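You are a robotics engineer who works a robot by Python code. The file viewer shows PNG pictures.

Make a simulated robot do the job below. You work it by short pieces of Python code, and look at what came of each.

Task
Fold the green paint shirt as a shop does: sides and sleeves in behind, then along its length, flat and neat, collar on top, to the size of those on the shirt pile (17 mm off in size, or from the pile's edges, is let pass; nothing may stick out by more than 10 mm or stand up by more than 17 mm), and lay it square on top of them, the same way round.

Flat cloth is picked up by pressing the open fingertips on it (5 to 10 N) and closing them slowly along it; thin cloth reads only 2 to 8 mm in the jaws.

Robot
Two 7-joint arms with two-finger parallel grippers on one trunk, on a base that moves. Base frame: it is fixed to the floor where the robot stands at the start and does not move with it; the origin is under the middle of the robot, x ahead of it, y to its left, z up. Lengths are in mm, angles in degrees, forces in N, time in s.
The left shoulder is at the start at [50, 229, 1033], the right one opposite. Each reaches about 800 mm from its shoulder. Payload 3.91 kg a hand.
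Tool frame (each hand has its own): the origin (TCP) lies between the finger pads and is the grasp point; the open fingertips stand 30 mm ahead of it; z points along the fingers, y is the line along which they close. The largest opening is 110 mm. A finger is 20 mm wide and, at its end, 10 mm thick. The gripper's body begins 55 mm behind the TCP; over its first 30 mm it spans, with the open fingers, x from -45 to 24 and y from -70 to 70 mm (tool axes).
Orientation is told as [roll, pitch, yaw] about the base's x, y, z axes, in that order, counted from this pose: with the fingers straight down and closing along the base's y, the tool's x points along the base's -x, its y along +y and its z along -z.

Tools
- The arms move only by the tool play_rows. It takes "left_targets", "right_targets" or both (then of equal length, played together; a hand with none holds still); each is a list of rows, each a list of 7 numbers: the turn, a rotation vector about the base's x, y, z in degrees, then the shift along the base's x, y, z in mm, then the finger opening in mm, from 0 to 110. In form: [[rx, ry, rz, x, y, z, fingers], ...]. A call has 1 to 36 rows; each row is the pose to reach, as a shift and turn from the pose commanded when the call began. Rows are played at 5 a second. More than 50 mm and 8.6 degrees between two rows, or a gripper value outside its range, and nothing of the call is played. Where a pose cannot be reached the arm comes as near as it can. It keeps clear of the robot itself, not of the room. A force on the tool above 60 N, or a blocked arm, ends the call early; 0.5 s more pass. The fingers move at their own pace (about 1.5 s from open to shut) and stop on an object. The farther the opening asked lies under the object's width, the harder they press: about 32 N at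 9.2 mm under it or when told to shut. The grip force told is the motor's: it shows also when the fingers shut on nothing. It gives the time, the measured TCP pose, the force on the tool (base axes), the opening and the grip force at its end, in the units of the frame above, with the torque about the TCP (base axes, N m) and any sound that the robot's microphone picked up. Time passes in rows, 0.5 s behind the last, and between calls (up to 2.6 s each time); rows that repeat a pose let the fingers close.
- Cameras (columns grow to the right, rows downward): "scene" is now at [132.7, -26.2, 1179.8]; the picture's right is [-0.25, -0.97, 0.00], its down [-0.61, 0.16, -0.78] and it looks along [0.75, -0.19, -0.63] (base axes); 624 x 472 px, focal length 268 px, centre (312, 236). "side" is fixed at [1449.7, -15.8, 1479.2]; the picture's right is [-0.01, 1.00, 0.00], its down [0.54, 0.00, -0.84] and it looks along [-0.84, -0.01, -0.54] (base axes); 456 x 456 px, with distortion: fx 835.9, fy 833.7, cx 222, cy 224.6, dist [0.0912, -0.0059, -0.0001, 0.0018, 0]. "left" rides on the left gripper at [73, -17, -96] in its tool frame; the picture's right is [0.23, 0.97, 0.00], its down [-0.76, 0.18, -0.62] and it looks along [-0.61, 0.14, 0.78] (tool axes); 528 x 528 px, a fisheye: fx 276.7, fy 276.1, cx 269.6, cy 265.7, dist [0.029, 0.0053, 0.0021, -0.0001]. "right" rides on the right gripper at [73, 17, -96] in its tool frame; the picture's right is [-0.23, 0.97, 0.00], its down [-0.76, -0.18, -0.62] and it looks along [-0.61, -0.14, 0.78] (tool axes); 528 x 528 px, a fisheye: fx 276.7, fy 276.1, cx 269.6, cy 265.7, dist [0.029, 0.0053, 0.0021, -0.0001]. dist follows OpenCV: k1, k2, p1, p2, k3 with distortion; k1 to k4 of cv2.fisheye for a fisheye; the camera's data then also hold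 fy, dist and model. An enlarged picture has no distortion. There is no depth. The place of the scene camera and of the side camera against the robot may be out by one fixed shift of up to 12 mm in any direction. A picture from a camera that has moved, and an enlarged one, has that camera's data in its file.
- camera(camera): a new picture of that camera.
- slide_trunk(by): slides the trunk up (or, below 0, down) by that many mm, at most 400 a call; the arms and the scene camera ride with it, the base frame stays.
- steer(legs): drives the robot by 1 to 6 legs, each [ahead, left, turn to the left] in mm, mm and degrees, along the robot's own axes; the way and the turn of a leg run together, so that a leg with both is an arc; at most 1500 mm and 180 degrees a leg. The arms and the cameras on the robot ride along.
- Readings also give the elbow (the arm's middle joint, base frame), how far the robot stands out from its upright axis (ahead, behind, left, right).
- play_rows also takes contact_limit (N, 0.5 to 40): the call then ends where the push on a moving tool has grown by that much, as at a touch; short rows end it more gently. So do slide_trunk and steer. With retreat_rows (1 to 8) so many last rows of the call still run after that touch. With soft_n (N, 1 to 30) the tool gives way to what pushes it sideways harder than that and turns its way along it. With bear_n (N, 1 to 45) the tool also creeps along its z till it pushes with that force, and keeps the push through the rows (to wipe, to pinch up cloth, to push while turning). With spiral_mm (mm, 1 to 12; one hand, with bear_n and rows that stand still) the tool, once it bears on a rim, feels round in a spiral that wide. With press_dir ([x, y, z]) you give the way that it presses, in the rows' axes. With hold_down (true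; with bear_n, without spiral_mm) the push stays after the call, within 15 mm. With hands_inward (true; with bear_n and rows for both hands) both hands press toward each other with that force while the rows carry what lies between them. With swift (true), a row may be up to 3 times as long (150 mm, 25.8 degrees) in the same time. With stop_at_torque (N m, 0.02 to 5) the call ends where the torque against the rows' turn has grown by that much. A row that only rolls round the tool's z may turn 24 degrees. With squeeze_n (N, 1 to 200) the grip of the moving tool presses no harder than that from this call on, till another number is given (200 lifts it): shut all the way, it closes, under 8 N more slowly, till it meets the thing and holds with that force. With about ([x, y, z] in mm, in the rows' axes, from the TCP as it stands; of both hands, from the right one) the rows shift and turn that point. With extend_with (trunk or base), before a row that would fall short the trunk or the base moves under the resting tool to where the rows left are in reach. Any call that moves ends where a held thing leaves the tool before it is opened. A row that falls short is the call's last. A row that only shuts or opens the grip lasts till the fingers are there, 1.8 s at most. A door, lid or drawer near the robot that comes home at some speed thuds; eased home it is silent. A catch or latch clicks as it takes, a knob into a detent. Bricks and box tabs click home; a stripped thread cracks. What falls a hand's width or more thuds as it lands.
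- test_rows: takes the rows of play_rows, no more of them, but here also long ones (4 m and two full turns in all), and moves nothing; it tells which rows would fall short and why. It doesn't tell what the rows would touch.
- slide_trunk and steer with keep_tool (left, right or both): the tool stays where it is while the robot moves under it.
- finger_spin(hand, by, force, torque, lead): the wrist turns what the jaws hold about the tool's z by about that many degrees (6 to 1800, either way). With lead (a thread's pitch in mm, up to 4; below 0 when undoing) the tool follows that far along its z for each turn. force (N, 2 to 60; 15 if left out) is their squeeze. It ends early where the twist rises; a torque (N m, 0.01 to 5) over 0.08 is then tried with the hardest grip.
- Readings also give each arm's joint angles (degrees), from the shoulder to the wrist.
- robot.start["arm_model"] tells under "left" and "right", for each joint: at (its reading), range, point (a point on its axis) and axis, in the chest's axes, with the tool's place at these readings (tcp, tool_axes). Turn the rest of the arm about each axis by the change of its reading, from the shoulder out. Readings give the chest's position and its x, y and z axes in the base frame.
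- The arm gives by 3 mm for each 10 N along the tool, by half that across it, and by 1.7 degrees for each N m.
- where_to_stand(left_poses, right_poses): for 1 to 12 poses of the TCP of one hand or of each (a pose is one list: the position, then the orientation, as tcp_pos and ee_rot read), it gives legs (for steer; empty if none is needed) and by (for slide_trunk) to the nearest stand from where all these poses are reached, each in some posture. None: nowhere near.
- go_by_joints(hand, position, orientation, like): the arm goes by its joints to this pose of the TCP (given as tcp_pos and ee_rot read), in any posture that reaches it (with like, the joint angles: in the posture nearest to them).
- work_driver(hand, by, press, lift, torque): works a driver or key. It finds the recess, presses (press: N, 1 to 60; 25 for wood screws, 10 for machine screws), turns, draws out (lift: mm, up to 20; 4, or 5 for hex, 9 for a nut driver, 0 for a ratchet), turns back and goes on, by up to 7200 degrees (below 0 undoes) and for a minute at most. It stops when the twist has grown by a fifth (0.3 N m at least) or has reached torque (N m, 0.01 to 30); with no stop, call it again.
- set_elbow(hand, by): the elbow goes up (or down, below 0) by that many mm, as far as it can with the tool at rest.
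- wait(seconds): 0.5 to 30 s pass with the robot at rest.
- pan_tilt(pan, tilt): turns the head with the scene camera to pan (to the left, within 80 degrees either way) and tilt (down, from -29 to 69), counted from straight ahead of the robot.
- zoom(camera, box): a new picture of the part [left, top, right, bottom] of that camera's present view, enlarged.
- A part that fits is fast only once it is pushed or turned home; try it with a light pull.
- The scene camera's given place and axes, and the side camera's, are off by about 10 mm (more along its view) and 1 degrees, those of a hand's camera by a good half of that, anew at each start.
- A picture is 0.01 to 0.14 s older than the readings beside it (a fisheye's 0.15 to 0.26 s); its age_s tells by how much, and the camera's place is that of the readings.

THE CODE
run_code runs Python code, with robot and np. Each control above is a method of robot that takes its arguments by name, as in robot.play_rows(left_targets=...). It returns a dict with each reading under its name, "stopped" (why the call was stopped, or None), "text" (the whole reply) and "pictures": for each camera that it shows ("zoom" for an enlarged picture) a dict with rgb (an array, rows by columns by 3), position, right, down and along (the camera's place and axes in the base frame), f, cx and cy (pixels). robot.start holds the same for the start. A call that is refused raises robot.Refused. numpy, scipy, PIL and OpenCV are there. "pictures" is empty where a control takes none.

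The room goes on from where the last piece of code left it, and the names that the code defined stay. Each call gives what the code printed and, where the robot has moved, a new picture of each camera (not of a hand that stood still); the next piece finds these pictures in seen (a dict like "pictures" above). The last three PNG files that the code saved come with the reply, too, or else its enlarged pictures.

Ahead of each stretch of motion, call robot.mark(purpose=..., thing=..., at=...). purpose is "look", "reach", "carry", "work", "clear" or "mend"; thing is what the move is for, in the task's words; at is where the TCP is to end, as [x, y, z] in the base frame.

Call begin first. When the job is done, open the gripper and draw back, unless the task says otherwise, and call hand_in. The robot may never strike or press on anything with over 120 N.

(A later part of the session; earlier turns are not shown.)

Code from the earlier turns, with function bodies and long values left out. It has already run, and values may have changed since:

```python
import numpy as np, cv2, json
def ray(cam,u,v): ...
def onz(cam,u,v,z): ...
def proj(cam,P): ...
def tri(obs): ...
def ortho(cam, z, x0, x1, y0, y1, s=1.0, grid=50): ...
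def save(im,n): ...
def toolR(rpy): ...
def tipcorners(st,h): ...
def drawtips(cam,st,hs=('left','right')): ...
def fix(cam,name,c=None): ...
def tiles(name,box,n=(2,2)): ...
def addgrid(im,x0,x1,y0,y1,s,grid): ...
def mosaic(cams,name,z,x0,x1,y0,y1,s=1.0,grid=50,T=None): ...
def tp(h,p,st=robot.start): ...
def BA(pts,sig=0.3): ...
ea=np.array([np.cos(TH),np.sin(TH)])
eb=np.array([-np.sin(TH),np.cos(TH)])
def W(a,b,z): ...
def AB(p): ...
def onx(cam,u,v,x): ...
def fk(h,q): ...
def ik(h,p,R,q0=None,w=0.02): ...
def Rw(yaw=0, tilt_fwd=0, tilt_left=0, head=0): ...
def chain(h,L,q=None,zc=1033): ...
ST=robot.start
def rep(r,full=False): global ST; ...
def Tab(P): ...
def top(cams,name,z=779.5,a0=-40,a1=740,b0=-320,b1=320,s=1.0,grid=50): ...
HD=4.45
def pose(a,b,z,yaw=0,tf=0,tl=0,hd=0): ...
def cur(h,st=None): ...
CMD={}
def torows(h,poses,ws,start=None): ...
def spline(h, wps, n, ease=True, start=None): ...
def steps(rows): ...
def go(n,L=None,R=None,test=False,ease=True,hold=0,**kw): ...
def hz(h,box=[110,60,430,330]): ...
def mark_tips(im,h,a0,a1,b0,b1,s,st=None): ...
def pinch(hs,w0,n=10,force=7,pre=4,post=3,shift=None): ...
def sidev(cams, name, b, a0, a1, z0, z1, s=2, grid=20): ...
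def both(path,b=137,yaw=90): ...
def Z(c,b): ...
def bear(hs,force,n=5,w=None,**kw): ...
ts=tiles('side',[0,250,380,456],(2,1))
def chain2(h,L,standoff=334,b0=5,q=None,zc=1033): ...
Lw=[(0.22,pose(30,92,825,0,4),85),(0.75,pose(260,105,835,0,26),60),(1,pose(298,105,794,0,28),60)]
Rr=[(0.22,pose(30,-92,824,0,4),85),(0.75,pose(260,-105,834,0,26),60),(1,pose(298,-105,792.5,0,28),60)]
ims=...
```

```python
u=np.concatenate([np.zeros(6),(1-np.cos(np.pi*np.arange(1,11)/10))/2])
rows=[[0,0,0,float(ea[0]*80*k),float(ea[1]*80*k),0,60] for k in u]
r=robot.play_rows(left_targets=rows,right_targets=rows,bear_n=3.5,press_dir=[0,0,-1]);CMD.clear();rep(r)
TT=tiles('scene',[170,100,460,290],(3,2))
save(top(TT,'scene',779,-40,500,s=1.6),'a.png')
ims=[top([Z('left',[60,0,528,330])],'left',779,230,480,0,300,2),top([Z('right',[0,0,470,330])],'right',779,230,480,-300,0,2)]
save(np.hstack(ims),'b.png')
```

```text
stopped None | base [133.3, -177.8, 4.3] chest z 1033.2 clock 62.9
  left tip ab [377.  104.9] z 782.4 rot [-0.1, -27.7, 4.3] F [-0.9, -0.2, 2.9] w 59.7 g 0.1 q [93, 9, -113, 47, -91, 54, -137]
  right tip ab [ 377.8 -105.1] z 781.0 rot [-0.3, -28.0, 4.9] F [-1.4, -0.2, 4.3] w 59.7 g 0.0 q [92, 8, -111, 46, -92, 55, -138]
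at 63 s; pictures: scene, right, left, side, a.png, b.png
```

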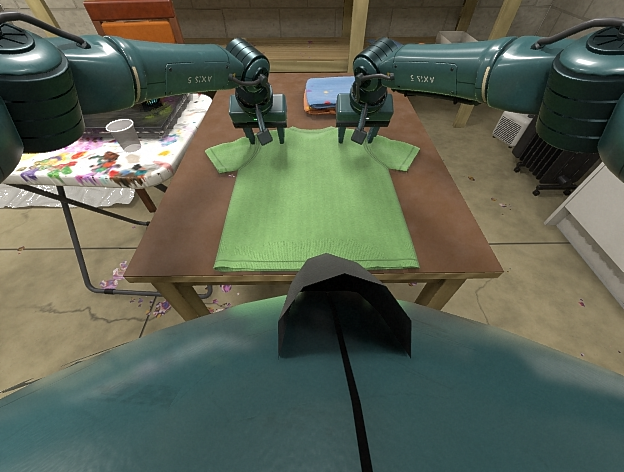

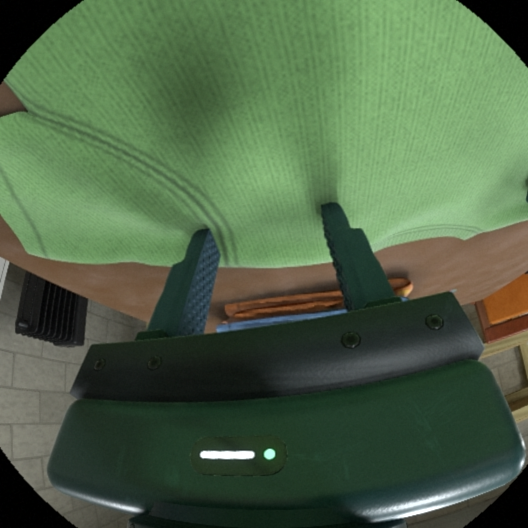

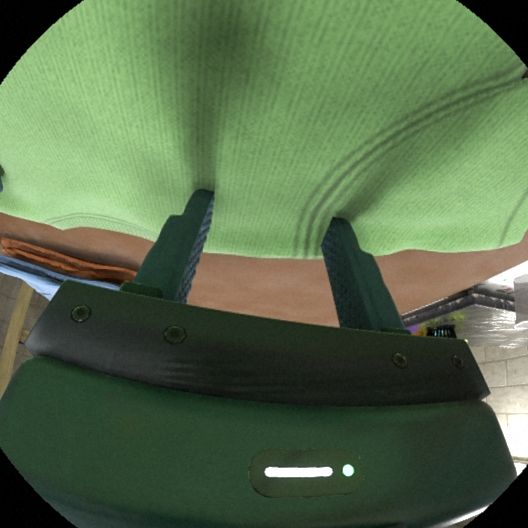

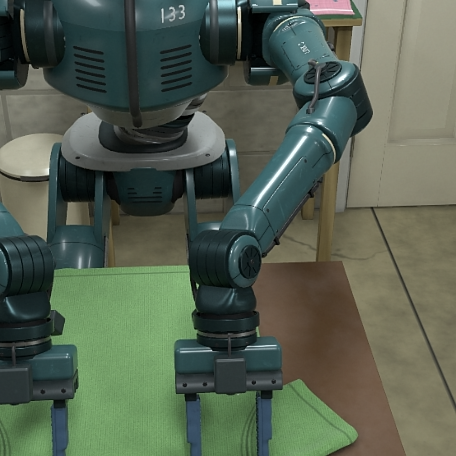

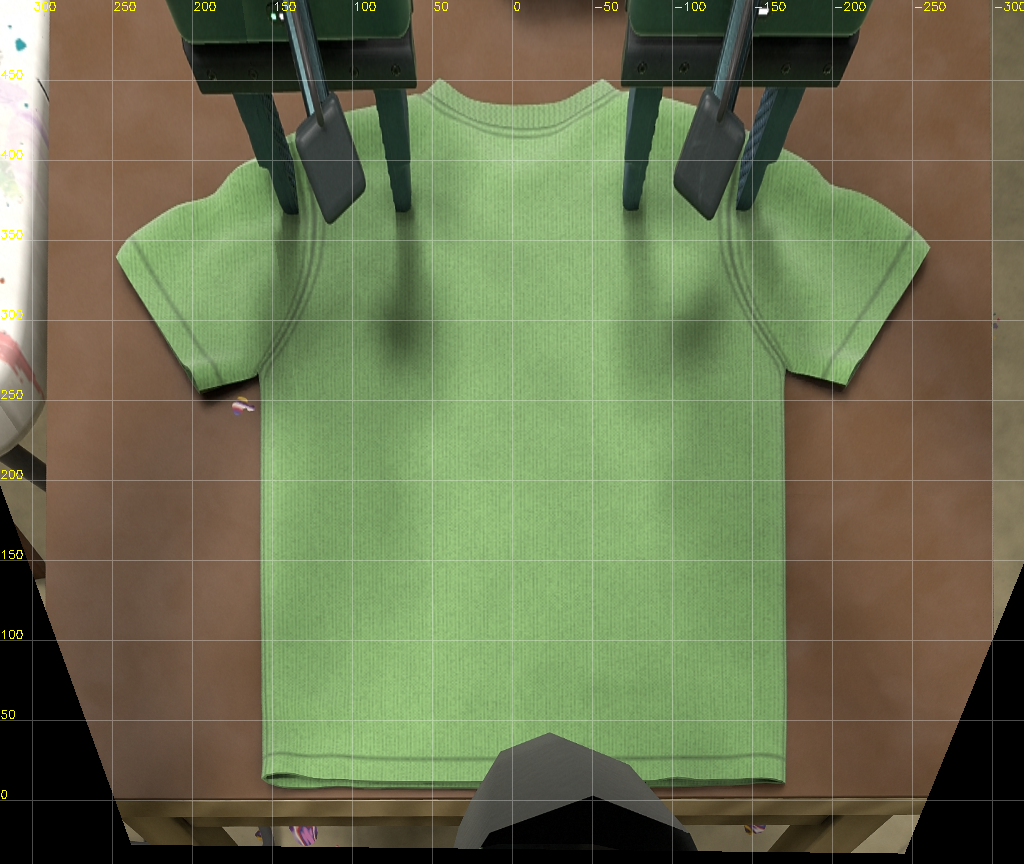

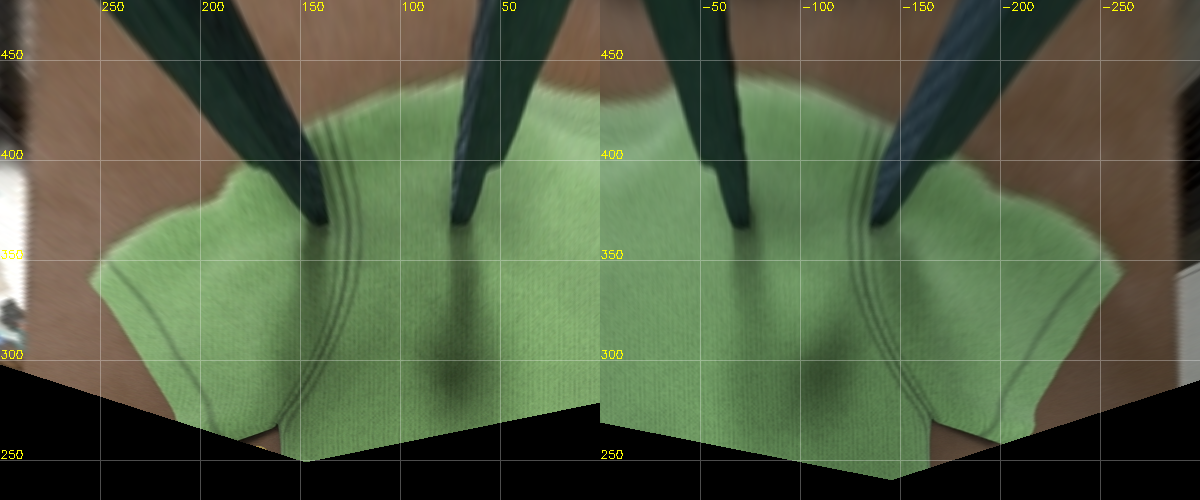

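```python
robot.mark(purpose='reach',thing='green paint shirt (left sleeve and side)',at=W(329,227,810).tolist())
Lw=[(0.2,pose(375,112,825,0,28),55),(0.75,pose(345,222,830,0,28),32),(1,pose(343,227,799,0,28),32)]
Rr=[(0.15,pose(365,-100,830,0,26),55),(0.5,pose(190,20,855,0,12),40),(0.85,pose(40,135,825,0,0),30),(1,pose(32,140,792,0,0),30)]
go(19,L=Lw,R=Rr,test=True)
r=go(19,L=Lw,R=Rr)
def near(h,a,b,z=779,r=70,s=4,box=[60,0,480,330]): return mark_tips(top([Z(h,box)],h,z,a-r,a+r,b-r,b+r,s,20),h,a-r,a+r,b-r,b+r,s)
save(np.hstack([near('left',330,220,781),near('right',40,140,778)]),'a.png')
```

```text
left max step (np.float64(19.2), np.float64(0.1))
right max step (np.float64(48.6), np.float64(2.7))
every row is in reach
left max step (np.float64(19.2), np.float64(0.1))
right max step (np.float64(48.6), np.float64(2.7))
stopped None | base [133.3, -177.8, 4.3] chest z 1034.8 clock 67.1
  left tip ab [344.1 227. ] z 796.6 rot [0.0, -28.1, 4.7] F [-0.2, -0.1, 0.4] w 32.8 g 0.1 q [98, 31, -114, 69, -95, 52, -136]
  right tip ab [ 32.2 140.1] z 789.4 rot [0.1, 0.0, 4.1] F [0.1, -0.4, 0.4] w 32.0 g 0.0 q [100, -11, -105, 82, -78, 75, -90]
["left joints allow a turn about the tool's z of: [30.0, -310.0]", "right joints allow a turn about the tool's z of: [240.0, -80.0]"]
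at 67 s; pictures: scene, right, left, side, a.png
```

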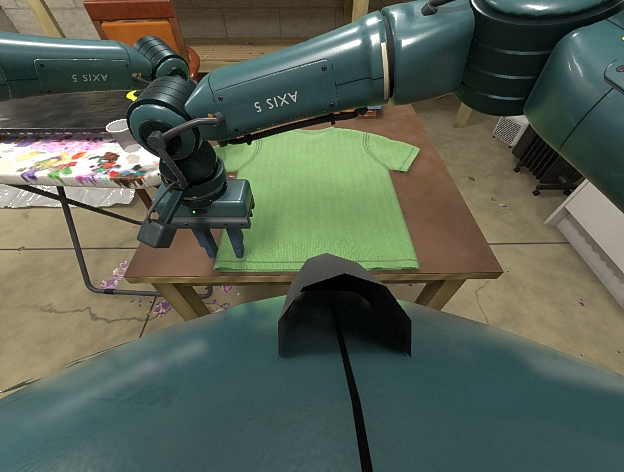

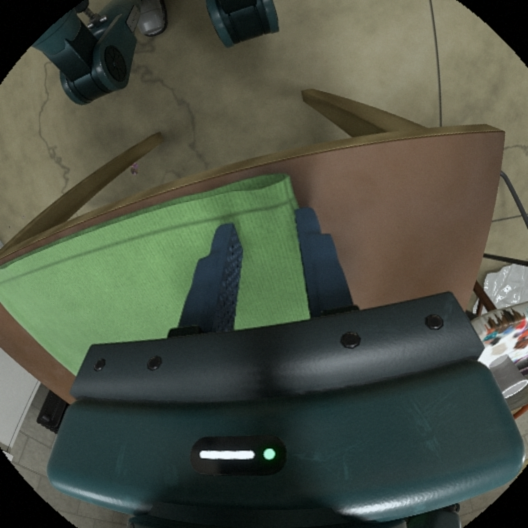

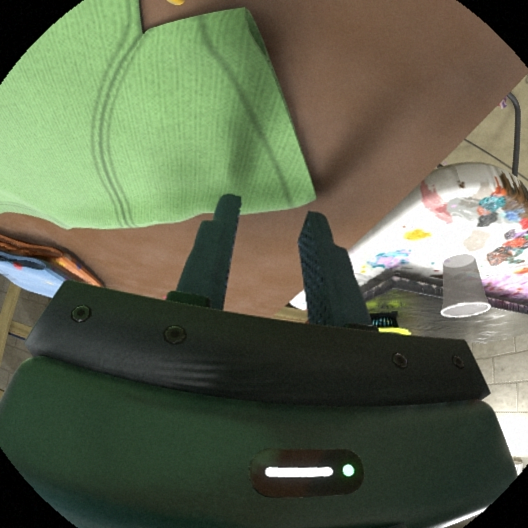

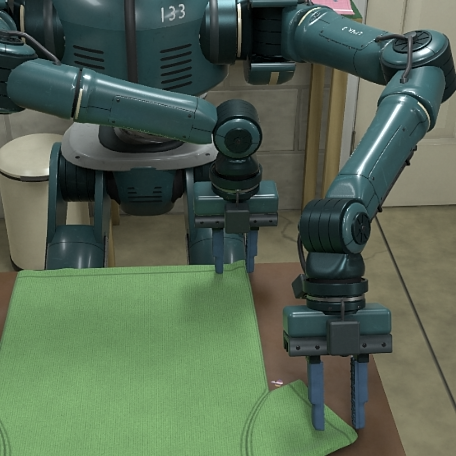

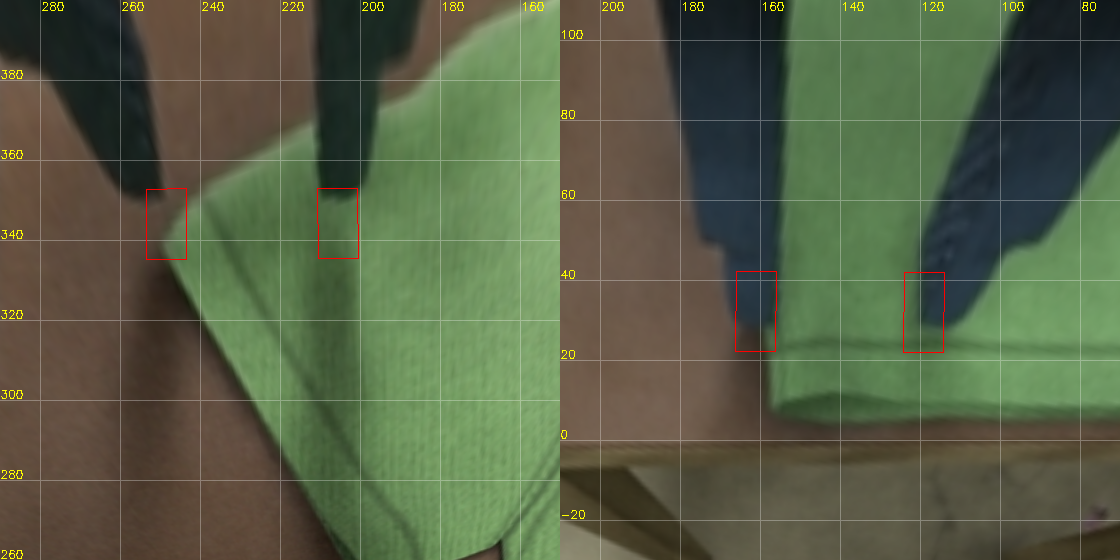

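```python
def sync():
    # keep the commanded pose as the reference for the next rows
    pass
r=go(3,L=[(1,pose(343,221,789,0,28),32)],R=[(1,pose(28,135,784,0,0),32)],ease=False)
def pinch(hs,w0,n=9,force=6,pre=5,post=3,shift=None):
    fr=[0]*pre+list(np.linspace(0,1,n+1)[1:])+[1]*post
    args={}
    for h in hs:
        w=w0[h] if isinstance(w0,dict) else w0
        args[h+'_targets']=[[0,0,0,*(np.array((shift or {}).get(h,[0,0,0]),float)*min(1,f*w/(w-4))).tolist(),float(w*(1-f))] for f in fr]
    r=robot.play_rows(**args,bear_n=force,press_dir=[0,0,-1])
    for h in hs: CMD.pop(h,None)
    rep(r);return r
EB=np.array([*eb,0]);EA=np.array([*ea,0])
r=pinch(['left','right'],32,shift={'left':-13*EB,'right':-13*EB})
save(np.hstack([Z('left',[150,80,390,320])['rgb'],Z('right',[150,100,390,340])['rgb']]),'a.png')
save(Z('side',[170,230,396,456])['rgb'],'b.png')
```

```text
left max step (np.float64(3.9), np.float64(0.0))
right max step (np.float64(3.4), np.float64(0.0))
stopped None | base [133.3, -177.8, 4.3] chest z 1034.8 clock 68.2
  left tip ab [343.6 220.8] z 786.5 rot [0.0, -28.1, 4.7] F [-0.3, -0.2, 0.1] w 32.8 g 0.0 q [98, 30, -115, 69, -96, 51, -135]
  right tip ab [ 28.2 135.7] z 781.3 rot [0.1, 0.0, 4.2] F [0.4, 0.0, 0.5] w 32.0 g 0.0 q [100, -10, -106, 84, -78, 74, -89]
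["left joints allow a turn about the tool's z of: [30.0, -310.0]", "right joints allow a turn about the tool's z of: [250.0, -80.0]"]
stopped None | base [133.3, -177.8, 4.3] chest z 1034.6 clock 76.5
  left tip ab [344.1 208.1] z 781.9 rot [0.4, -28.3, 4.4] F [-0.7, 1.0, 6.2] w 2.0 g 16.7 q [97, 28, -115, 68, -97, 51, -133]
  right tip ab [ 27.9 123.3] z 778.1 rot [0.3, -0.2, 4.3] F [-0.2, 1.2, 6.0] w 3.1 g 23.6 q [99, -8, -106, 87, -80, 73, -88]
at 77 s; pictures: scene, right, left, side, a.png, b.png
```

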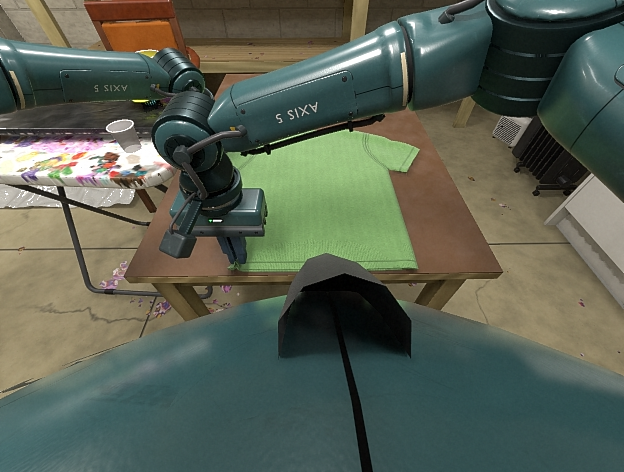

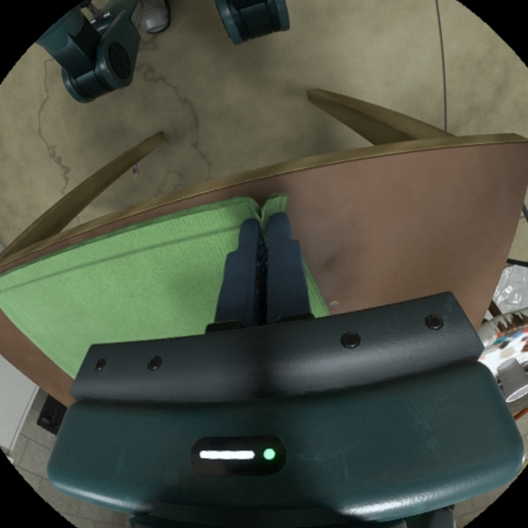

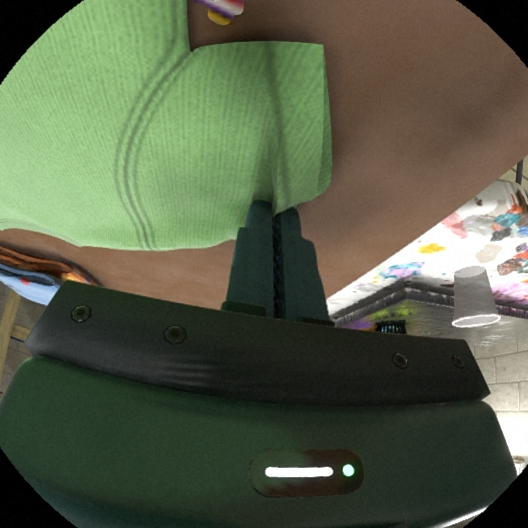

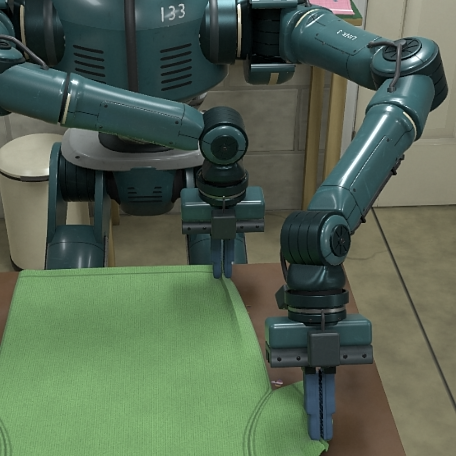

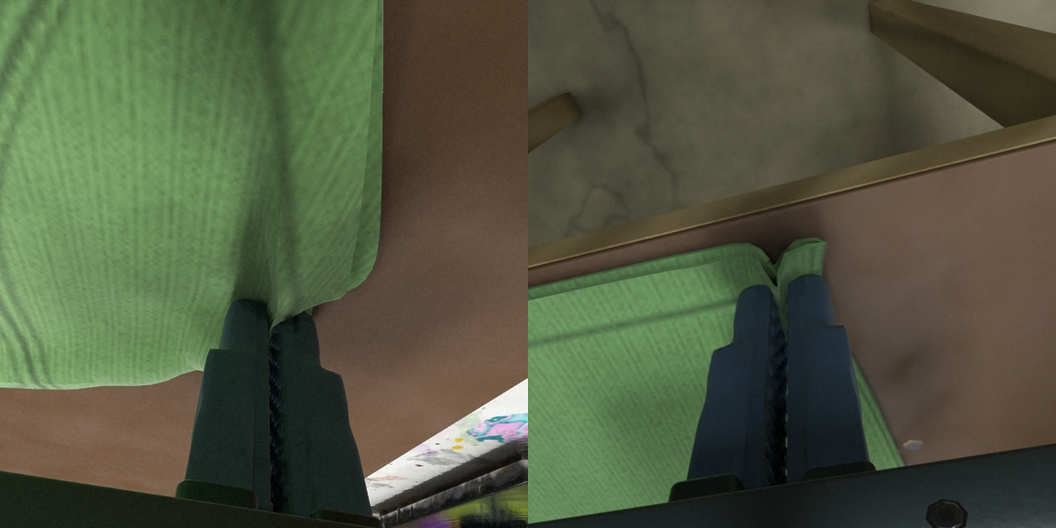

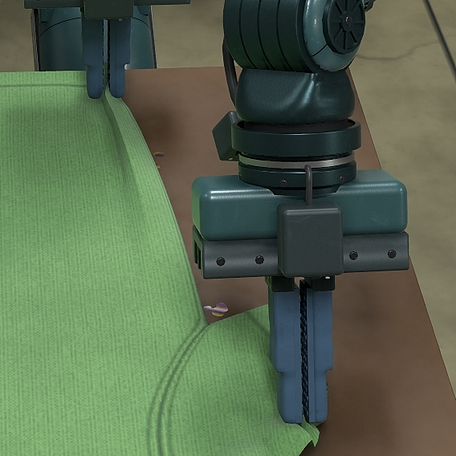

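```python
robot.mark(purpose='work',thing='green paint shirt (fold the left side in)',at=W(329,-25,820).tolist())
def arc(a,b0,b1,z0,z1,H,tf,tl1,n=8,p=1.45):
    out=[];c=(b0+b1)/2;Rr=(b0-b1)/2
    for k in range(1,n+1):
        t=k/n;ph=np.pi*t;cx,sx=np.cos(ph),np.sin(ph);rr=(abs(cx)**p+abs(sx)**p)**(-1/p)
        out.append((t,pose(a,c+Rr*rr*cx,z0+(z1-z0)*t+H*rr*sx,0,tf,tl1*t),0))
    return out
Lw=arc(344,208,-25,785,795,106,28,0);Rr=arc(28,123,58,781,791,28,0,25)
go(22,L=Lw,R=Rr,test=True)
r=go(22,L=Lw,R=Rr)
save(Z('side',[0,210,300,456])['rgb'],'a.png')
save(np.hstack([Z('left',[100,0,528,330])['rgb'],Z('right',[100,60,440,340])['rgb']]),'b.png')
TT=tiles('scene',[170,100,460,290],(3,2))
save(top(TT,'scene',781,-40,500,s=1.6),'c.png')
```

```text
left max step (np.float64(21.3), np.float64(0.1))
right max step (np.float64(6.7), np.float64(1.5))
every row is in reach
left max step (np.float64(21.3), np.float64(0.1))
right max step (np.float64(6.7), np.float64(1.5))
stopped None | base [133.3, -177.8, 4.3] chest z 1034.9 clock 81.3
  left tip ab [343.1 -25.2] z 792.4 rot [-0.1, -27.8, 4.6] F [-0.3, 0.1, 0.9] w 2.0 g 16.5 q [92, -7, -110, 41, -95, 60, -126]
  right tip ab [27.7 57.3] z 788.8 rot [24.9, 0.1, 4.4] F [0.4, 0.4, 1.3] w 3.1 g 23.2 q [94, 22, -104, 113, -91, 53, -90]
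["left joints allow a turn about the tool's z of: [40.0, -300.0]", "right joints allow a turn about the tool's z of: [260.0, -80.0]"]
at 81 s; pictures: scene, right, left, side, a.png, b.png, c.png
```

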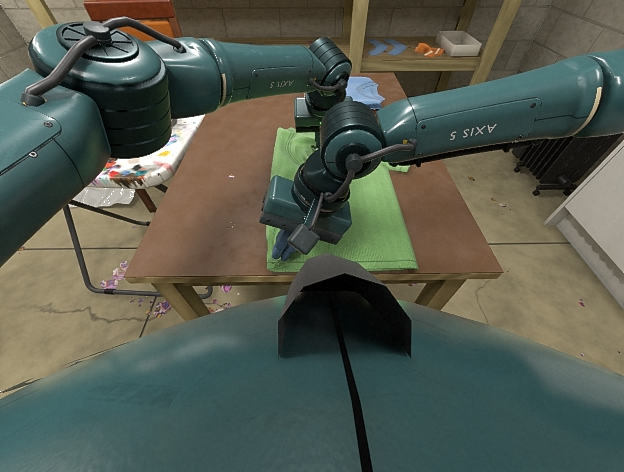

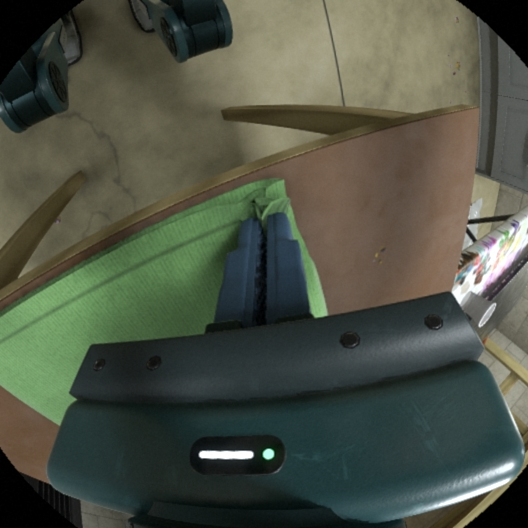

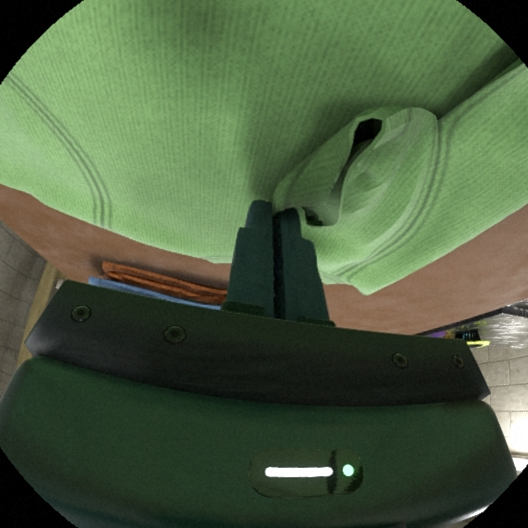

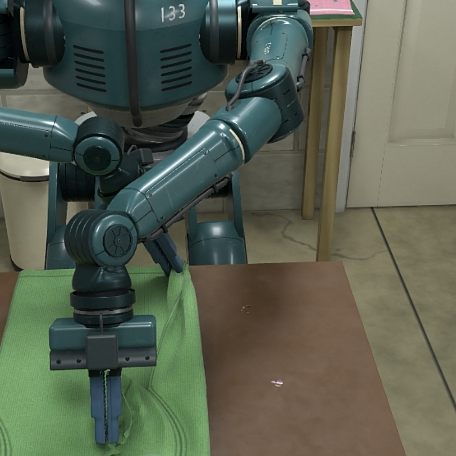

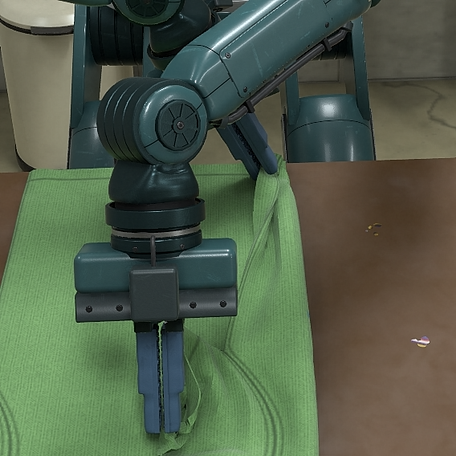

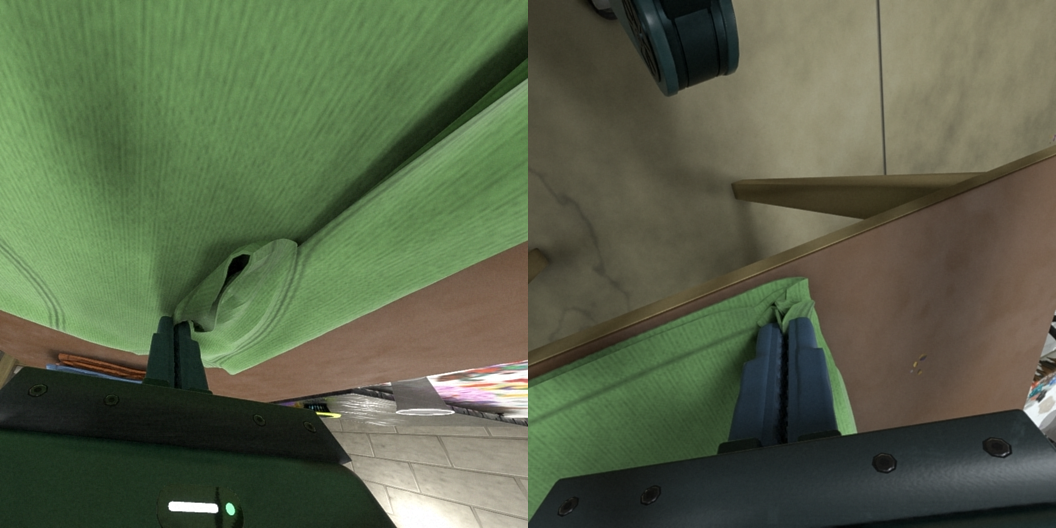

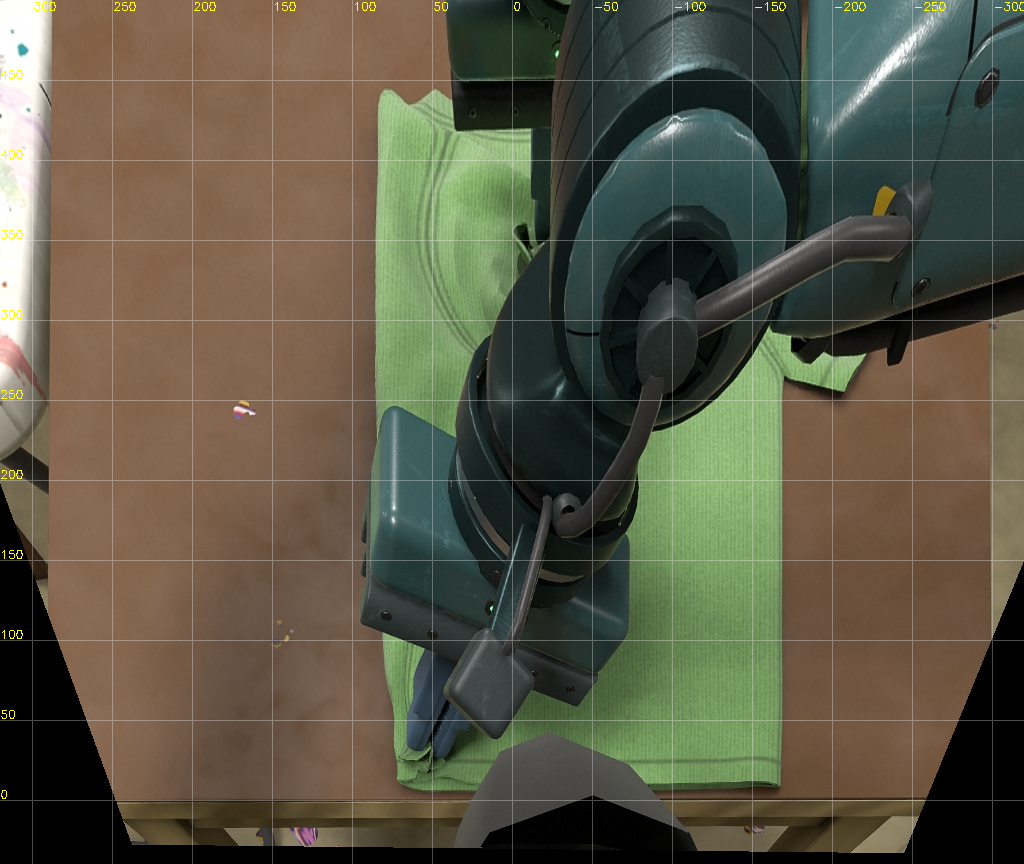

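```python
save(np.hstack([Z('side',[140,250,216,326])['rgb'],Z('side',[95,340,211,456])['rgb']]),'a.png')
save(np.hstack([Z('right',[210,160,330,280])['rgb'],Z('left',[260,70,460,270])['rgb']]),'b.png')
save(np.hstack([top([Z('side',[120,250,240,456])],'side',781,-10,350,-20,130,2.5,20),top([Z('right',[150,140,400,330])],'right',780,-10,350,-20,130,2.5,20),top([Z('left',[200,0,528,310])],'left',781,90,450,-20,130,2.5,20)]),'c.png')
```

```text
at 81 s; pictures: a.png, b.png, c.png
```

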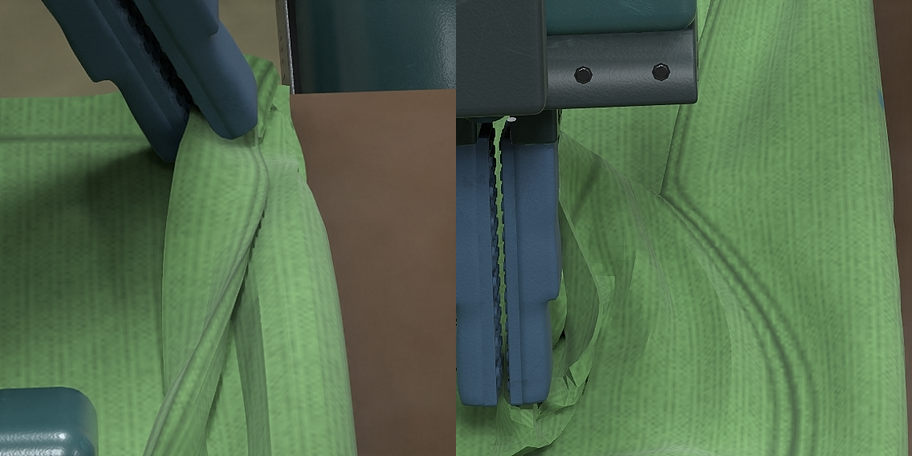

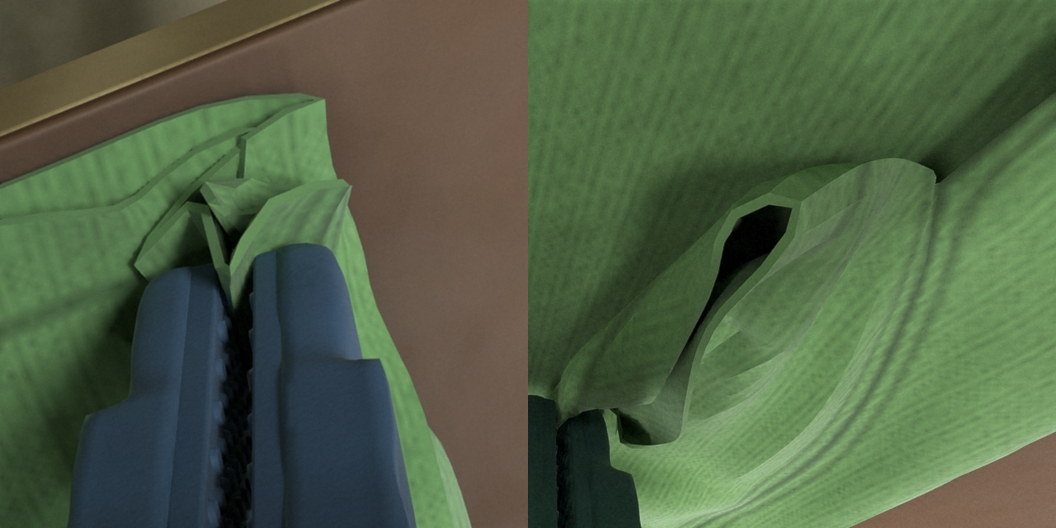

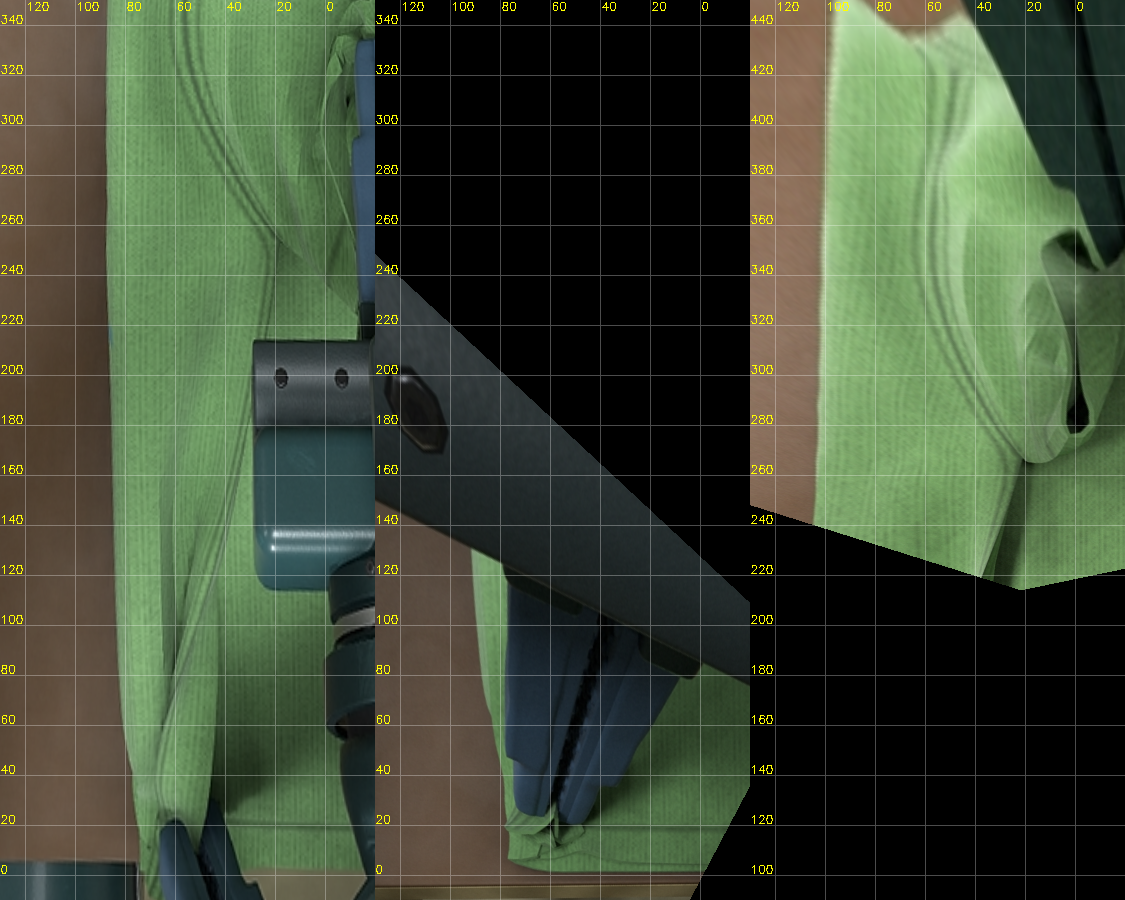

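```python
CMD.clear()
robot.mark(purpose='clear',thing='green paint shirt (left side)',at=W(329,-50,870).tolist())
Lw=[(0.5,pose(343,-45,797,0,28),40),(1,pose(343,-55,845,0,28),40)]
Rr=[(0.5,pose(28,41,798,0,0,25),38),(1,pose(28,20,845,0,0,15),38)]
r=go(9,L=Lw,R=Rr,ease=False)
save(np.hstack([Z('side',[120,250,226,356])['rgb'],Z('side',[80,326,210,456])['rgb']]),'a.png')
save(np.hstack([Z('right',[220,120,400,300])['rgb'],Z('left',[220,40,460,280])['rgb']]),'b.png')
save(top(tiles('side',[0,250,240,456],(1,1)),'side',781,-10,350,-180,130,2.5,20),'c.png')
```

```text
left max step (np.float64(15.2), np.float64(0.1))
right max step (np.float64(15.1), np.float64(2.2))
stopped None | base [133.3, -177.8, 4.3] chest z 1034.2 clock 83.6
  left tip ab [343.7 -55.5] z 844.4 rot [-0.2, -27.8, 4.7] F [0.0, -0.2, 0.0] w 40.6 g 0.0 q [96, -14, -107, 32, -92, 66, -131]
  right tip ab [28.9 19.4] z 844.2 rot [15.1, -0.1, 4.4] F [0.3, -0.2, 0.6] w 37.4 g 0.0 q [104, 24, -101, 114, -79, 65, -92]
["left joints allow a turn about the tool's z of: [40.0, -300.0]", "right joints allow a turn about the tool's z of: [320.0, -80.0]"]
at 84 s; pictures: scene, right, left, side, a.png, b.png, c.png
```

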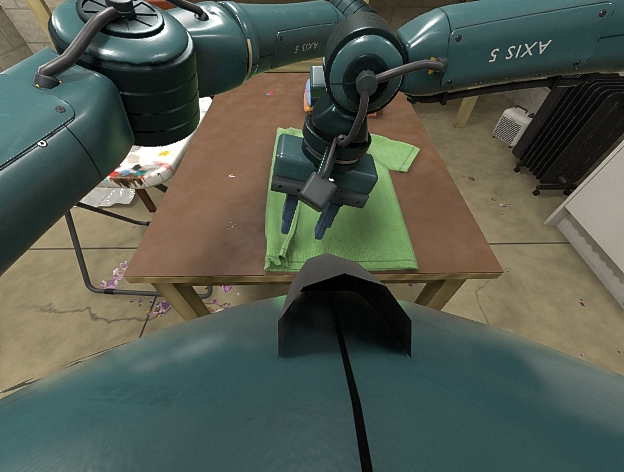

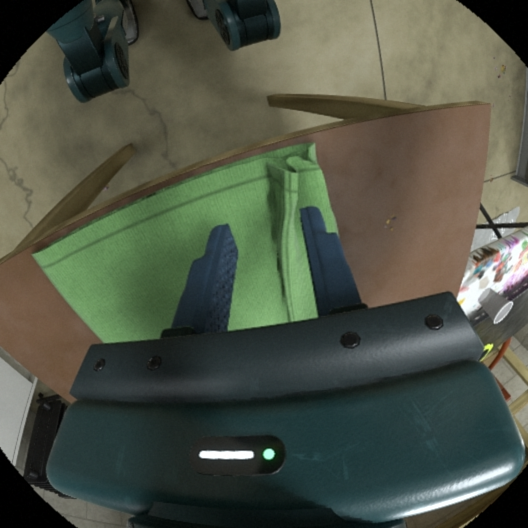

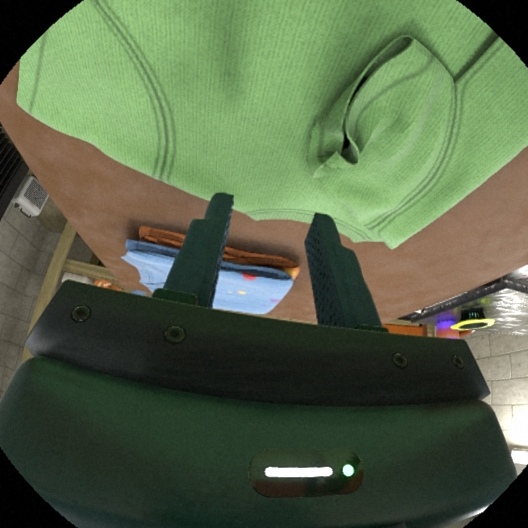

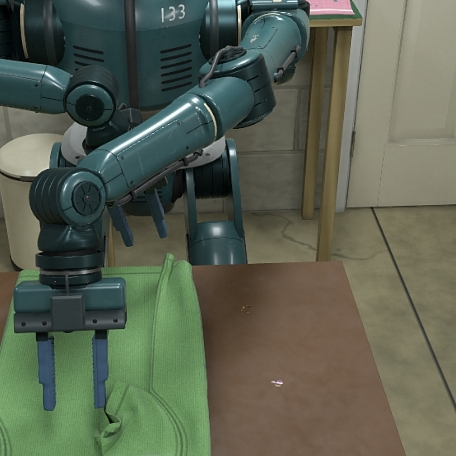

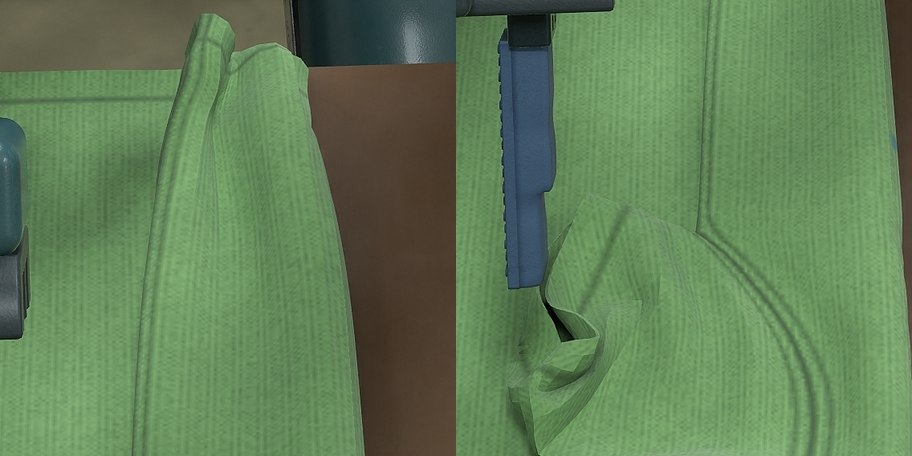

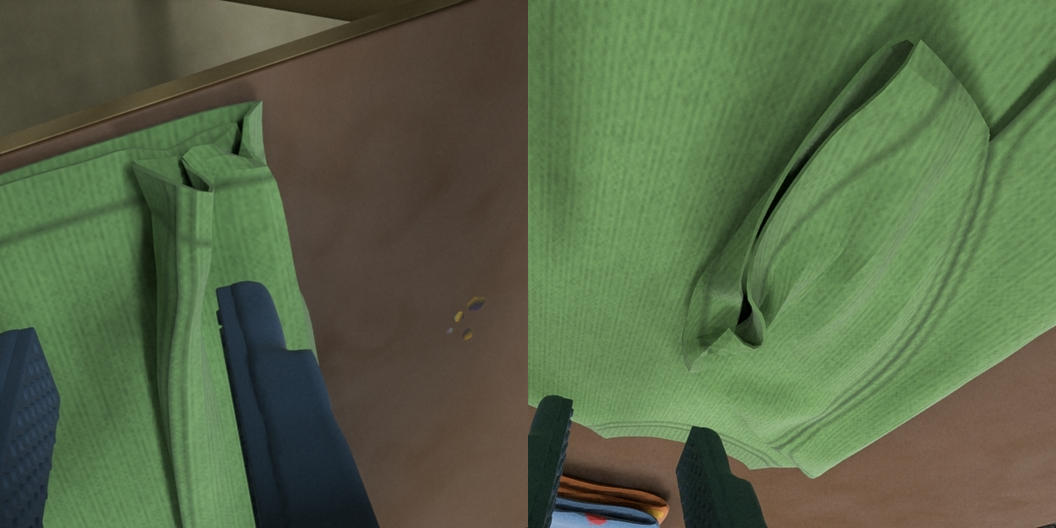

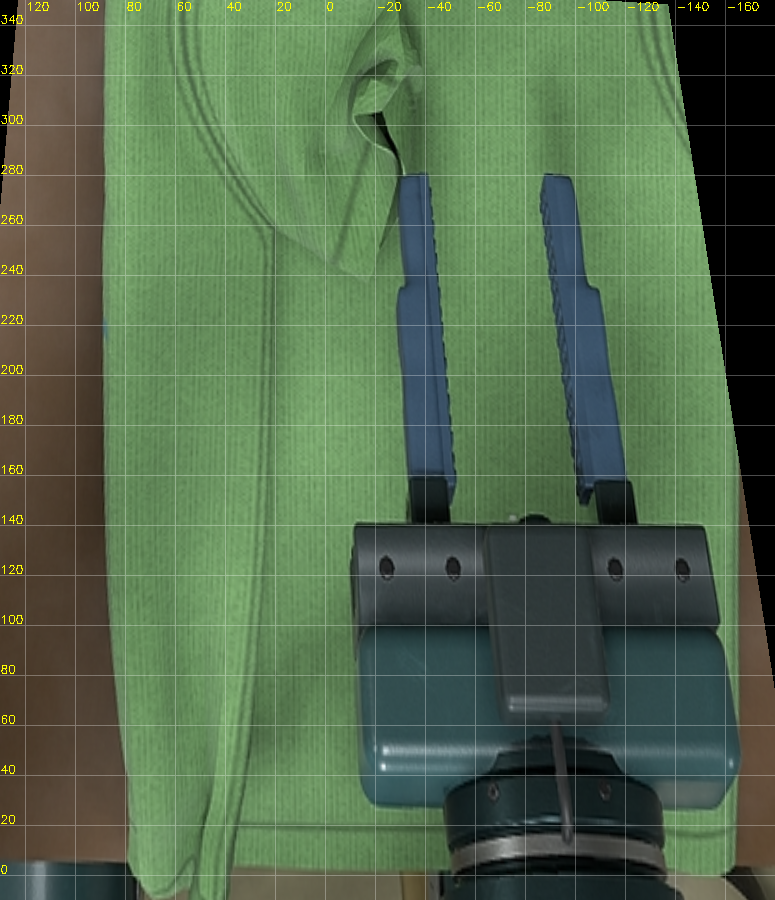

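```python
s1=fix(Z('side',[120,250,226,356]),'side');s2=fix(Z('side',[80,326,210,456]),'side');r1=fix(Z('right',[220,120,400,300]),'right');l1=fix(Z('left',[220,40,460,280]),'left')
def t3(n,o):
    p,e=tri(o);print(n,AB(p).round(1),p[2],e)
t3('seam end',[(s1,208,17),(r1,195,191)]);t3('seam hemline',[(s1,203,40),(r1,194,242)]);t3('flap',[(s1,275,45),(r1,270,168)])
t3('C',[(s2,129,195),(l1,393,42)]);t3('armpit',[(s2,242,232),(l1,461,141)]);t3('curl',[(s2,140,335),(l1,235,335)]);t3('tip',[(s2,92,342),(l1,201,330)]);t3('x',[(s2,80,450),(l1,162,370)])
save(top([Z('left',[200,20,500,280])],'left',786,220,470,-100,130,3.5,20),'a.png')
```

```text
seam end [13.8 47.5] 808.8 [0.9, 0.9]
seam hemline [26.4 45.3] 808.4 [0.5, 0.5]
flap [17.6 69.7] 799.8 [1.8, 1.8]
C [252.1 -16.7] 793.9 [0.3, 0.3]
armpit [264.   19.4] 785.0 [1.8, 1.8]
curl [324.2 -11.2] 801.5 [1.7, 1.7]
tip [325.7 -24.9] 801.7 [0.7, 0.7]
x [360.  -27.8] 791.5 [0.9, 0.9]
at 84 s; pictures: a.png
```

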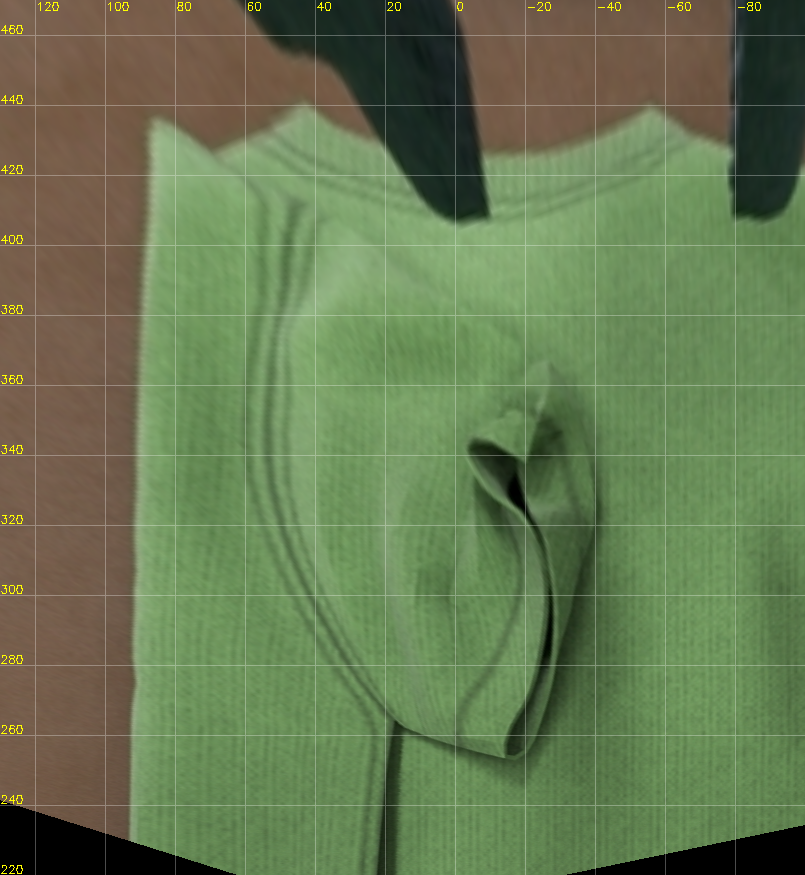

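```python
robot.mark(purpose='work',thing='green paint shirt (smooth the left flap)',at=W(323,-26,812).tolist())
def lean(w,dz=3.0): return np.degrees(np.arcsin(dz/(w+10)))
def brush_rows(h,sg,w0,w1,tf,n,dz=3.0):
    # the finger on side sg stays put, the other one travels dz higher
    def fr(w):
        R=Rw(0,tf,-sg*lean(w,dz),HD);return -sg*R[:,1]*(w/2+5),R
    s0=fr(w0);ws=np.linspace(w0,w1,n+1)[1:]
    return torows(h,[fr(w) for w in ws],ws,start=s0)
l0=-lean(6)
Lw=[(0.6,pose(338,16,825,0,28,l0),6),(1,pose(337,17,796,0,28,l0),6)]
Rr=[(0.6,pose(24,66,828,0,0,l0),6),(1,pose(24,66,792,0,0,l0),6)]
r=go(9,L=Lw,R=Rr)
r=bear(['left','right'],3.5,8,6,press_dir=[0,0,-1])
bl=brush_rows('left',1,6,86,28,10);br=brush_rows('right',1,6,58,0,10)
print(np.round(bl[-1],1),np.round(br[-1],1),steps(bl),steps(br))
r=robot.play_rows(left_targets=bl,right_targets=br);CMD.clear();rep(r)
save(np.hstack([Z('side',[120,230,226,336])['rgb'],Z('side',[60,316,200,456])['rgb']]),'a.png')
save(np.hstack([Z('right',[170,120,370,320])['rgb'],Z('left',[130,60,400,330])['rgb']]),'b.png')
```

```text
left max step (np.float64(19.5), np.float64(2.6))
right max step (np.float64(14.9), np.float64(6.1))
stopped None | base [133.3, -177.8, 4.3] chest z 1034.0 clock 86.1
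  left tip ab [337.8  16.8] z 794.8 rot [-12.6, -27.4, 10.2] F [-0.2, -0.1, 0.1] w 6.6 g 0.1 q [94, 9, -109, 59, -94, 51, -121]
  right tip ab [24.6 65.7] z 791.3 rot [-11.0, 0.2, 4.4] F [0.3, -0.2, 0.6] w 5.9 g 0.1 q [104, -6, -108, 91, -76, 82, -88]
["left joints allow a turn about the tool's z of: [50.0, -290.0]", "right joints allow a turn about the tool's z of: [240.0, -80.0]"]
stopped None | base [133.3, -177.8, 4.3] chest z 1034.0 clock 88.6
  left tip ab [337.7  16. ] z 785.8 rot [-12.8, -27.7, 10.2] F [-0.1, -0.4, 2.7] w 6.2 g 0.1 q [93, 9, -110, 59, -95, 50, -120]
  right tip ab [24.4 66. ] z 783.8 rot [-11.0, 0.1, 4.4] F [0.6, 0.0, 0.8] w 5.9 g 0.1 q [103, -6, -109, 90, -76, 81, -88]
[  9.    0.7  -0.    3.4 -44.1   0.5  86. ] [  8.3   0.6   0.    2.4 -30.3   0.5  58. ] (np.float64(5.7), np.float64(3.6)) (np.float64(4.0), np.float64(2.7))
stopped None | base [133.3, -177.8, 4.3] chest z 1034.0 clock 91.2
  left tip ab [337.1 -21.7] z 785.5 rot [-1.8, -28.1, 5.1] F [-0.4, 1.1, 4.0] w 83.9 g 0.8 q [93, -4, -112, 46, -96, 58, -123]
  right tip ab [24.6 39.9] z 783.7 rot [-2.6, -0.1, 4.5] F [-0.3, -0.1, 0.4] w 58.1 g 0.0 q [103, 5, -108, 102, -80, 74, -87]
at 91 s; pictures: scene, right, left, side, a.png, b.png
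```

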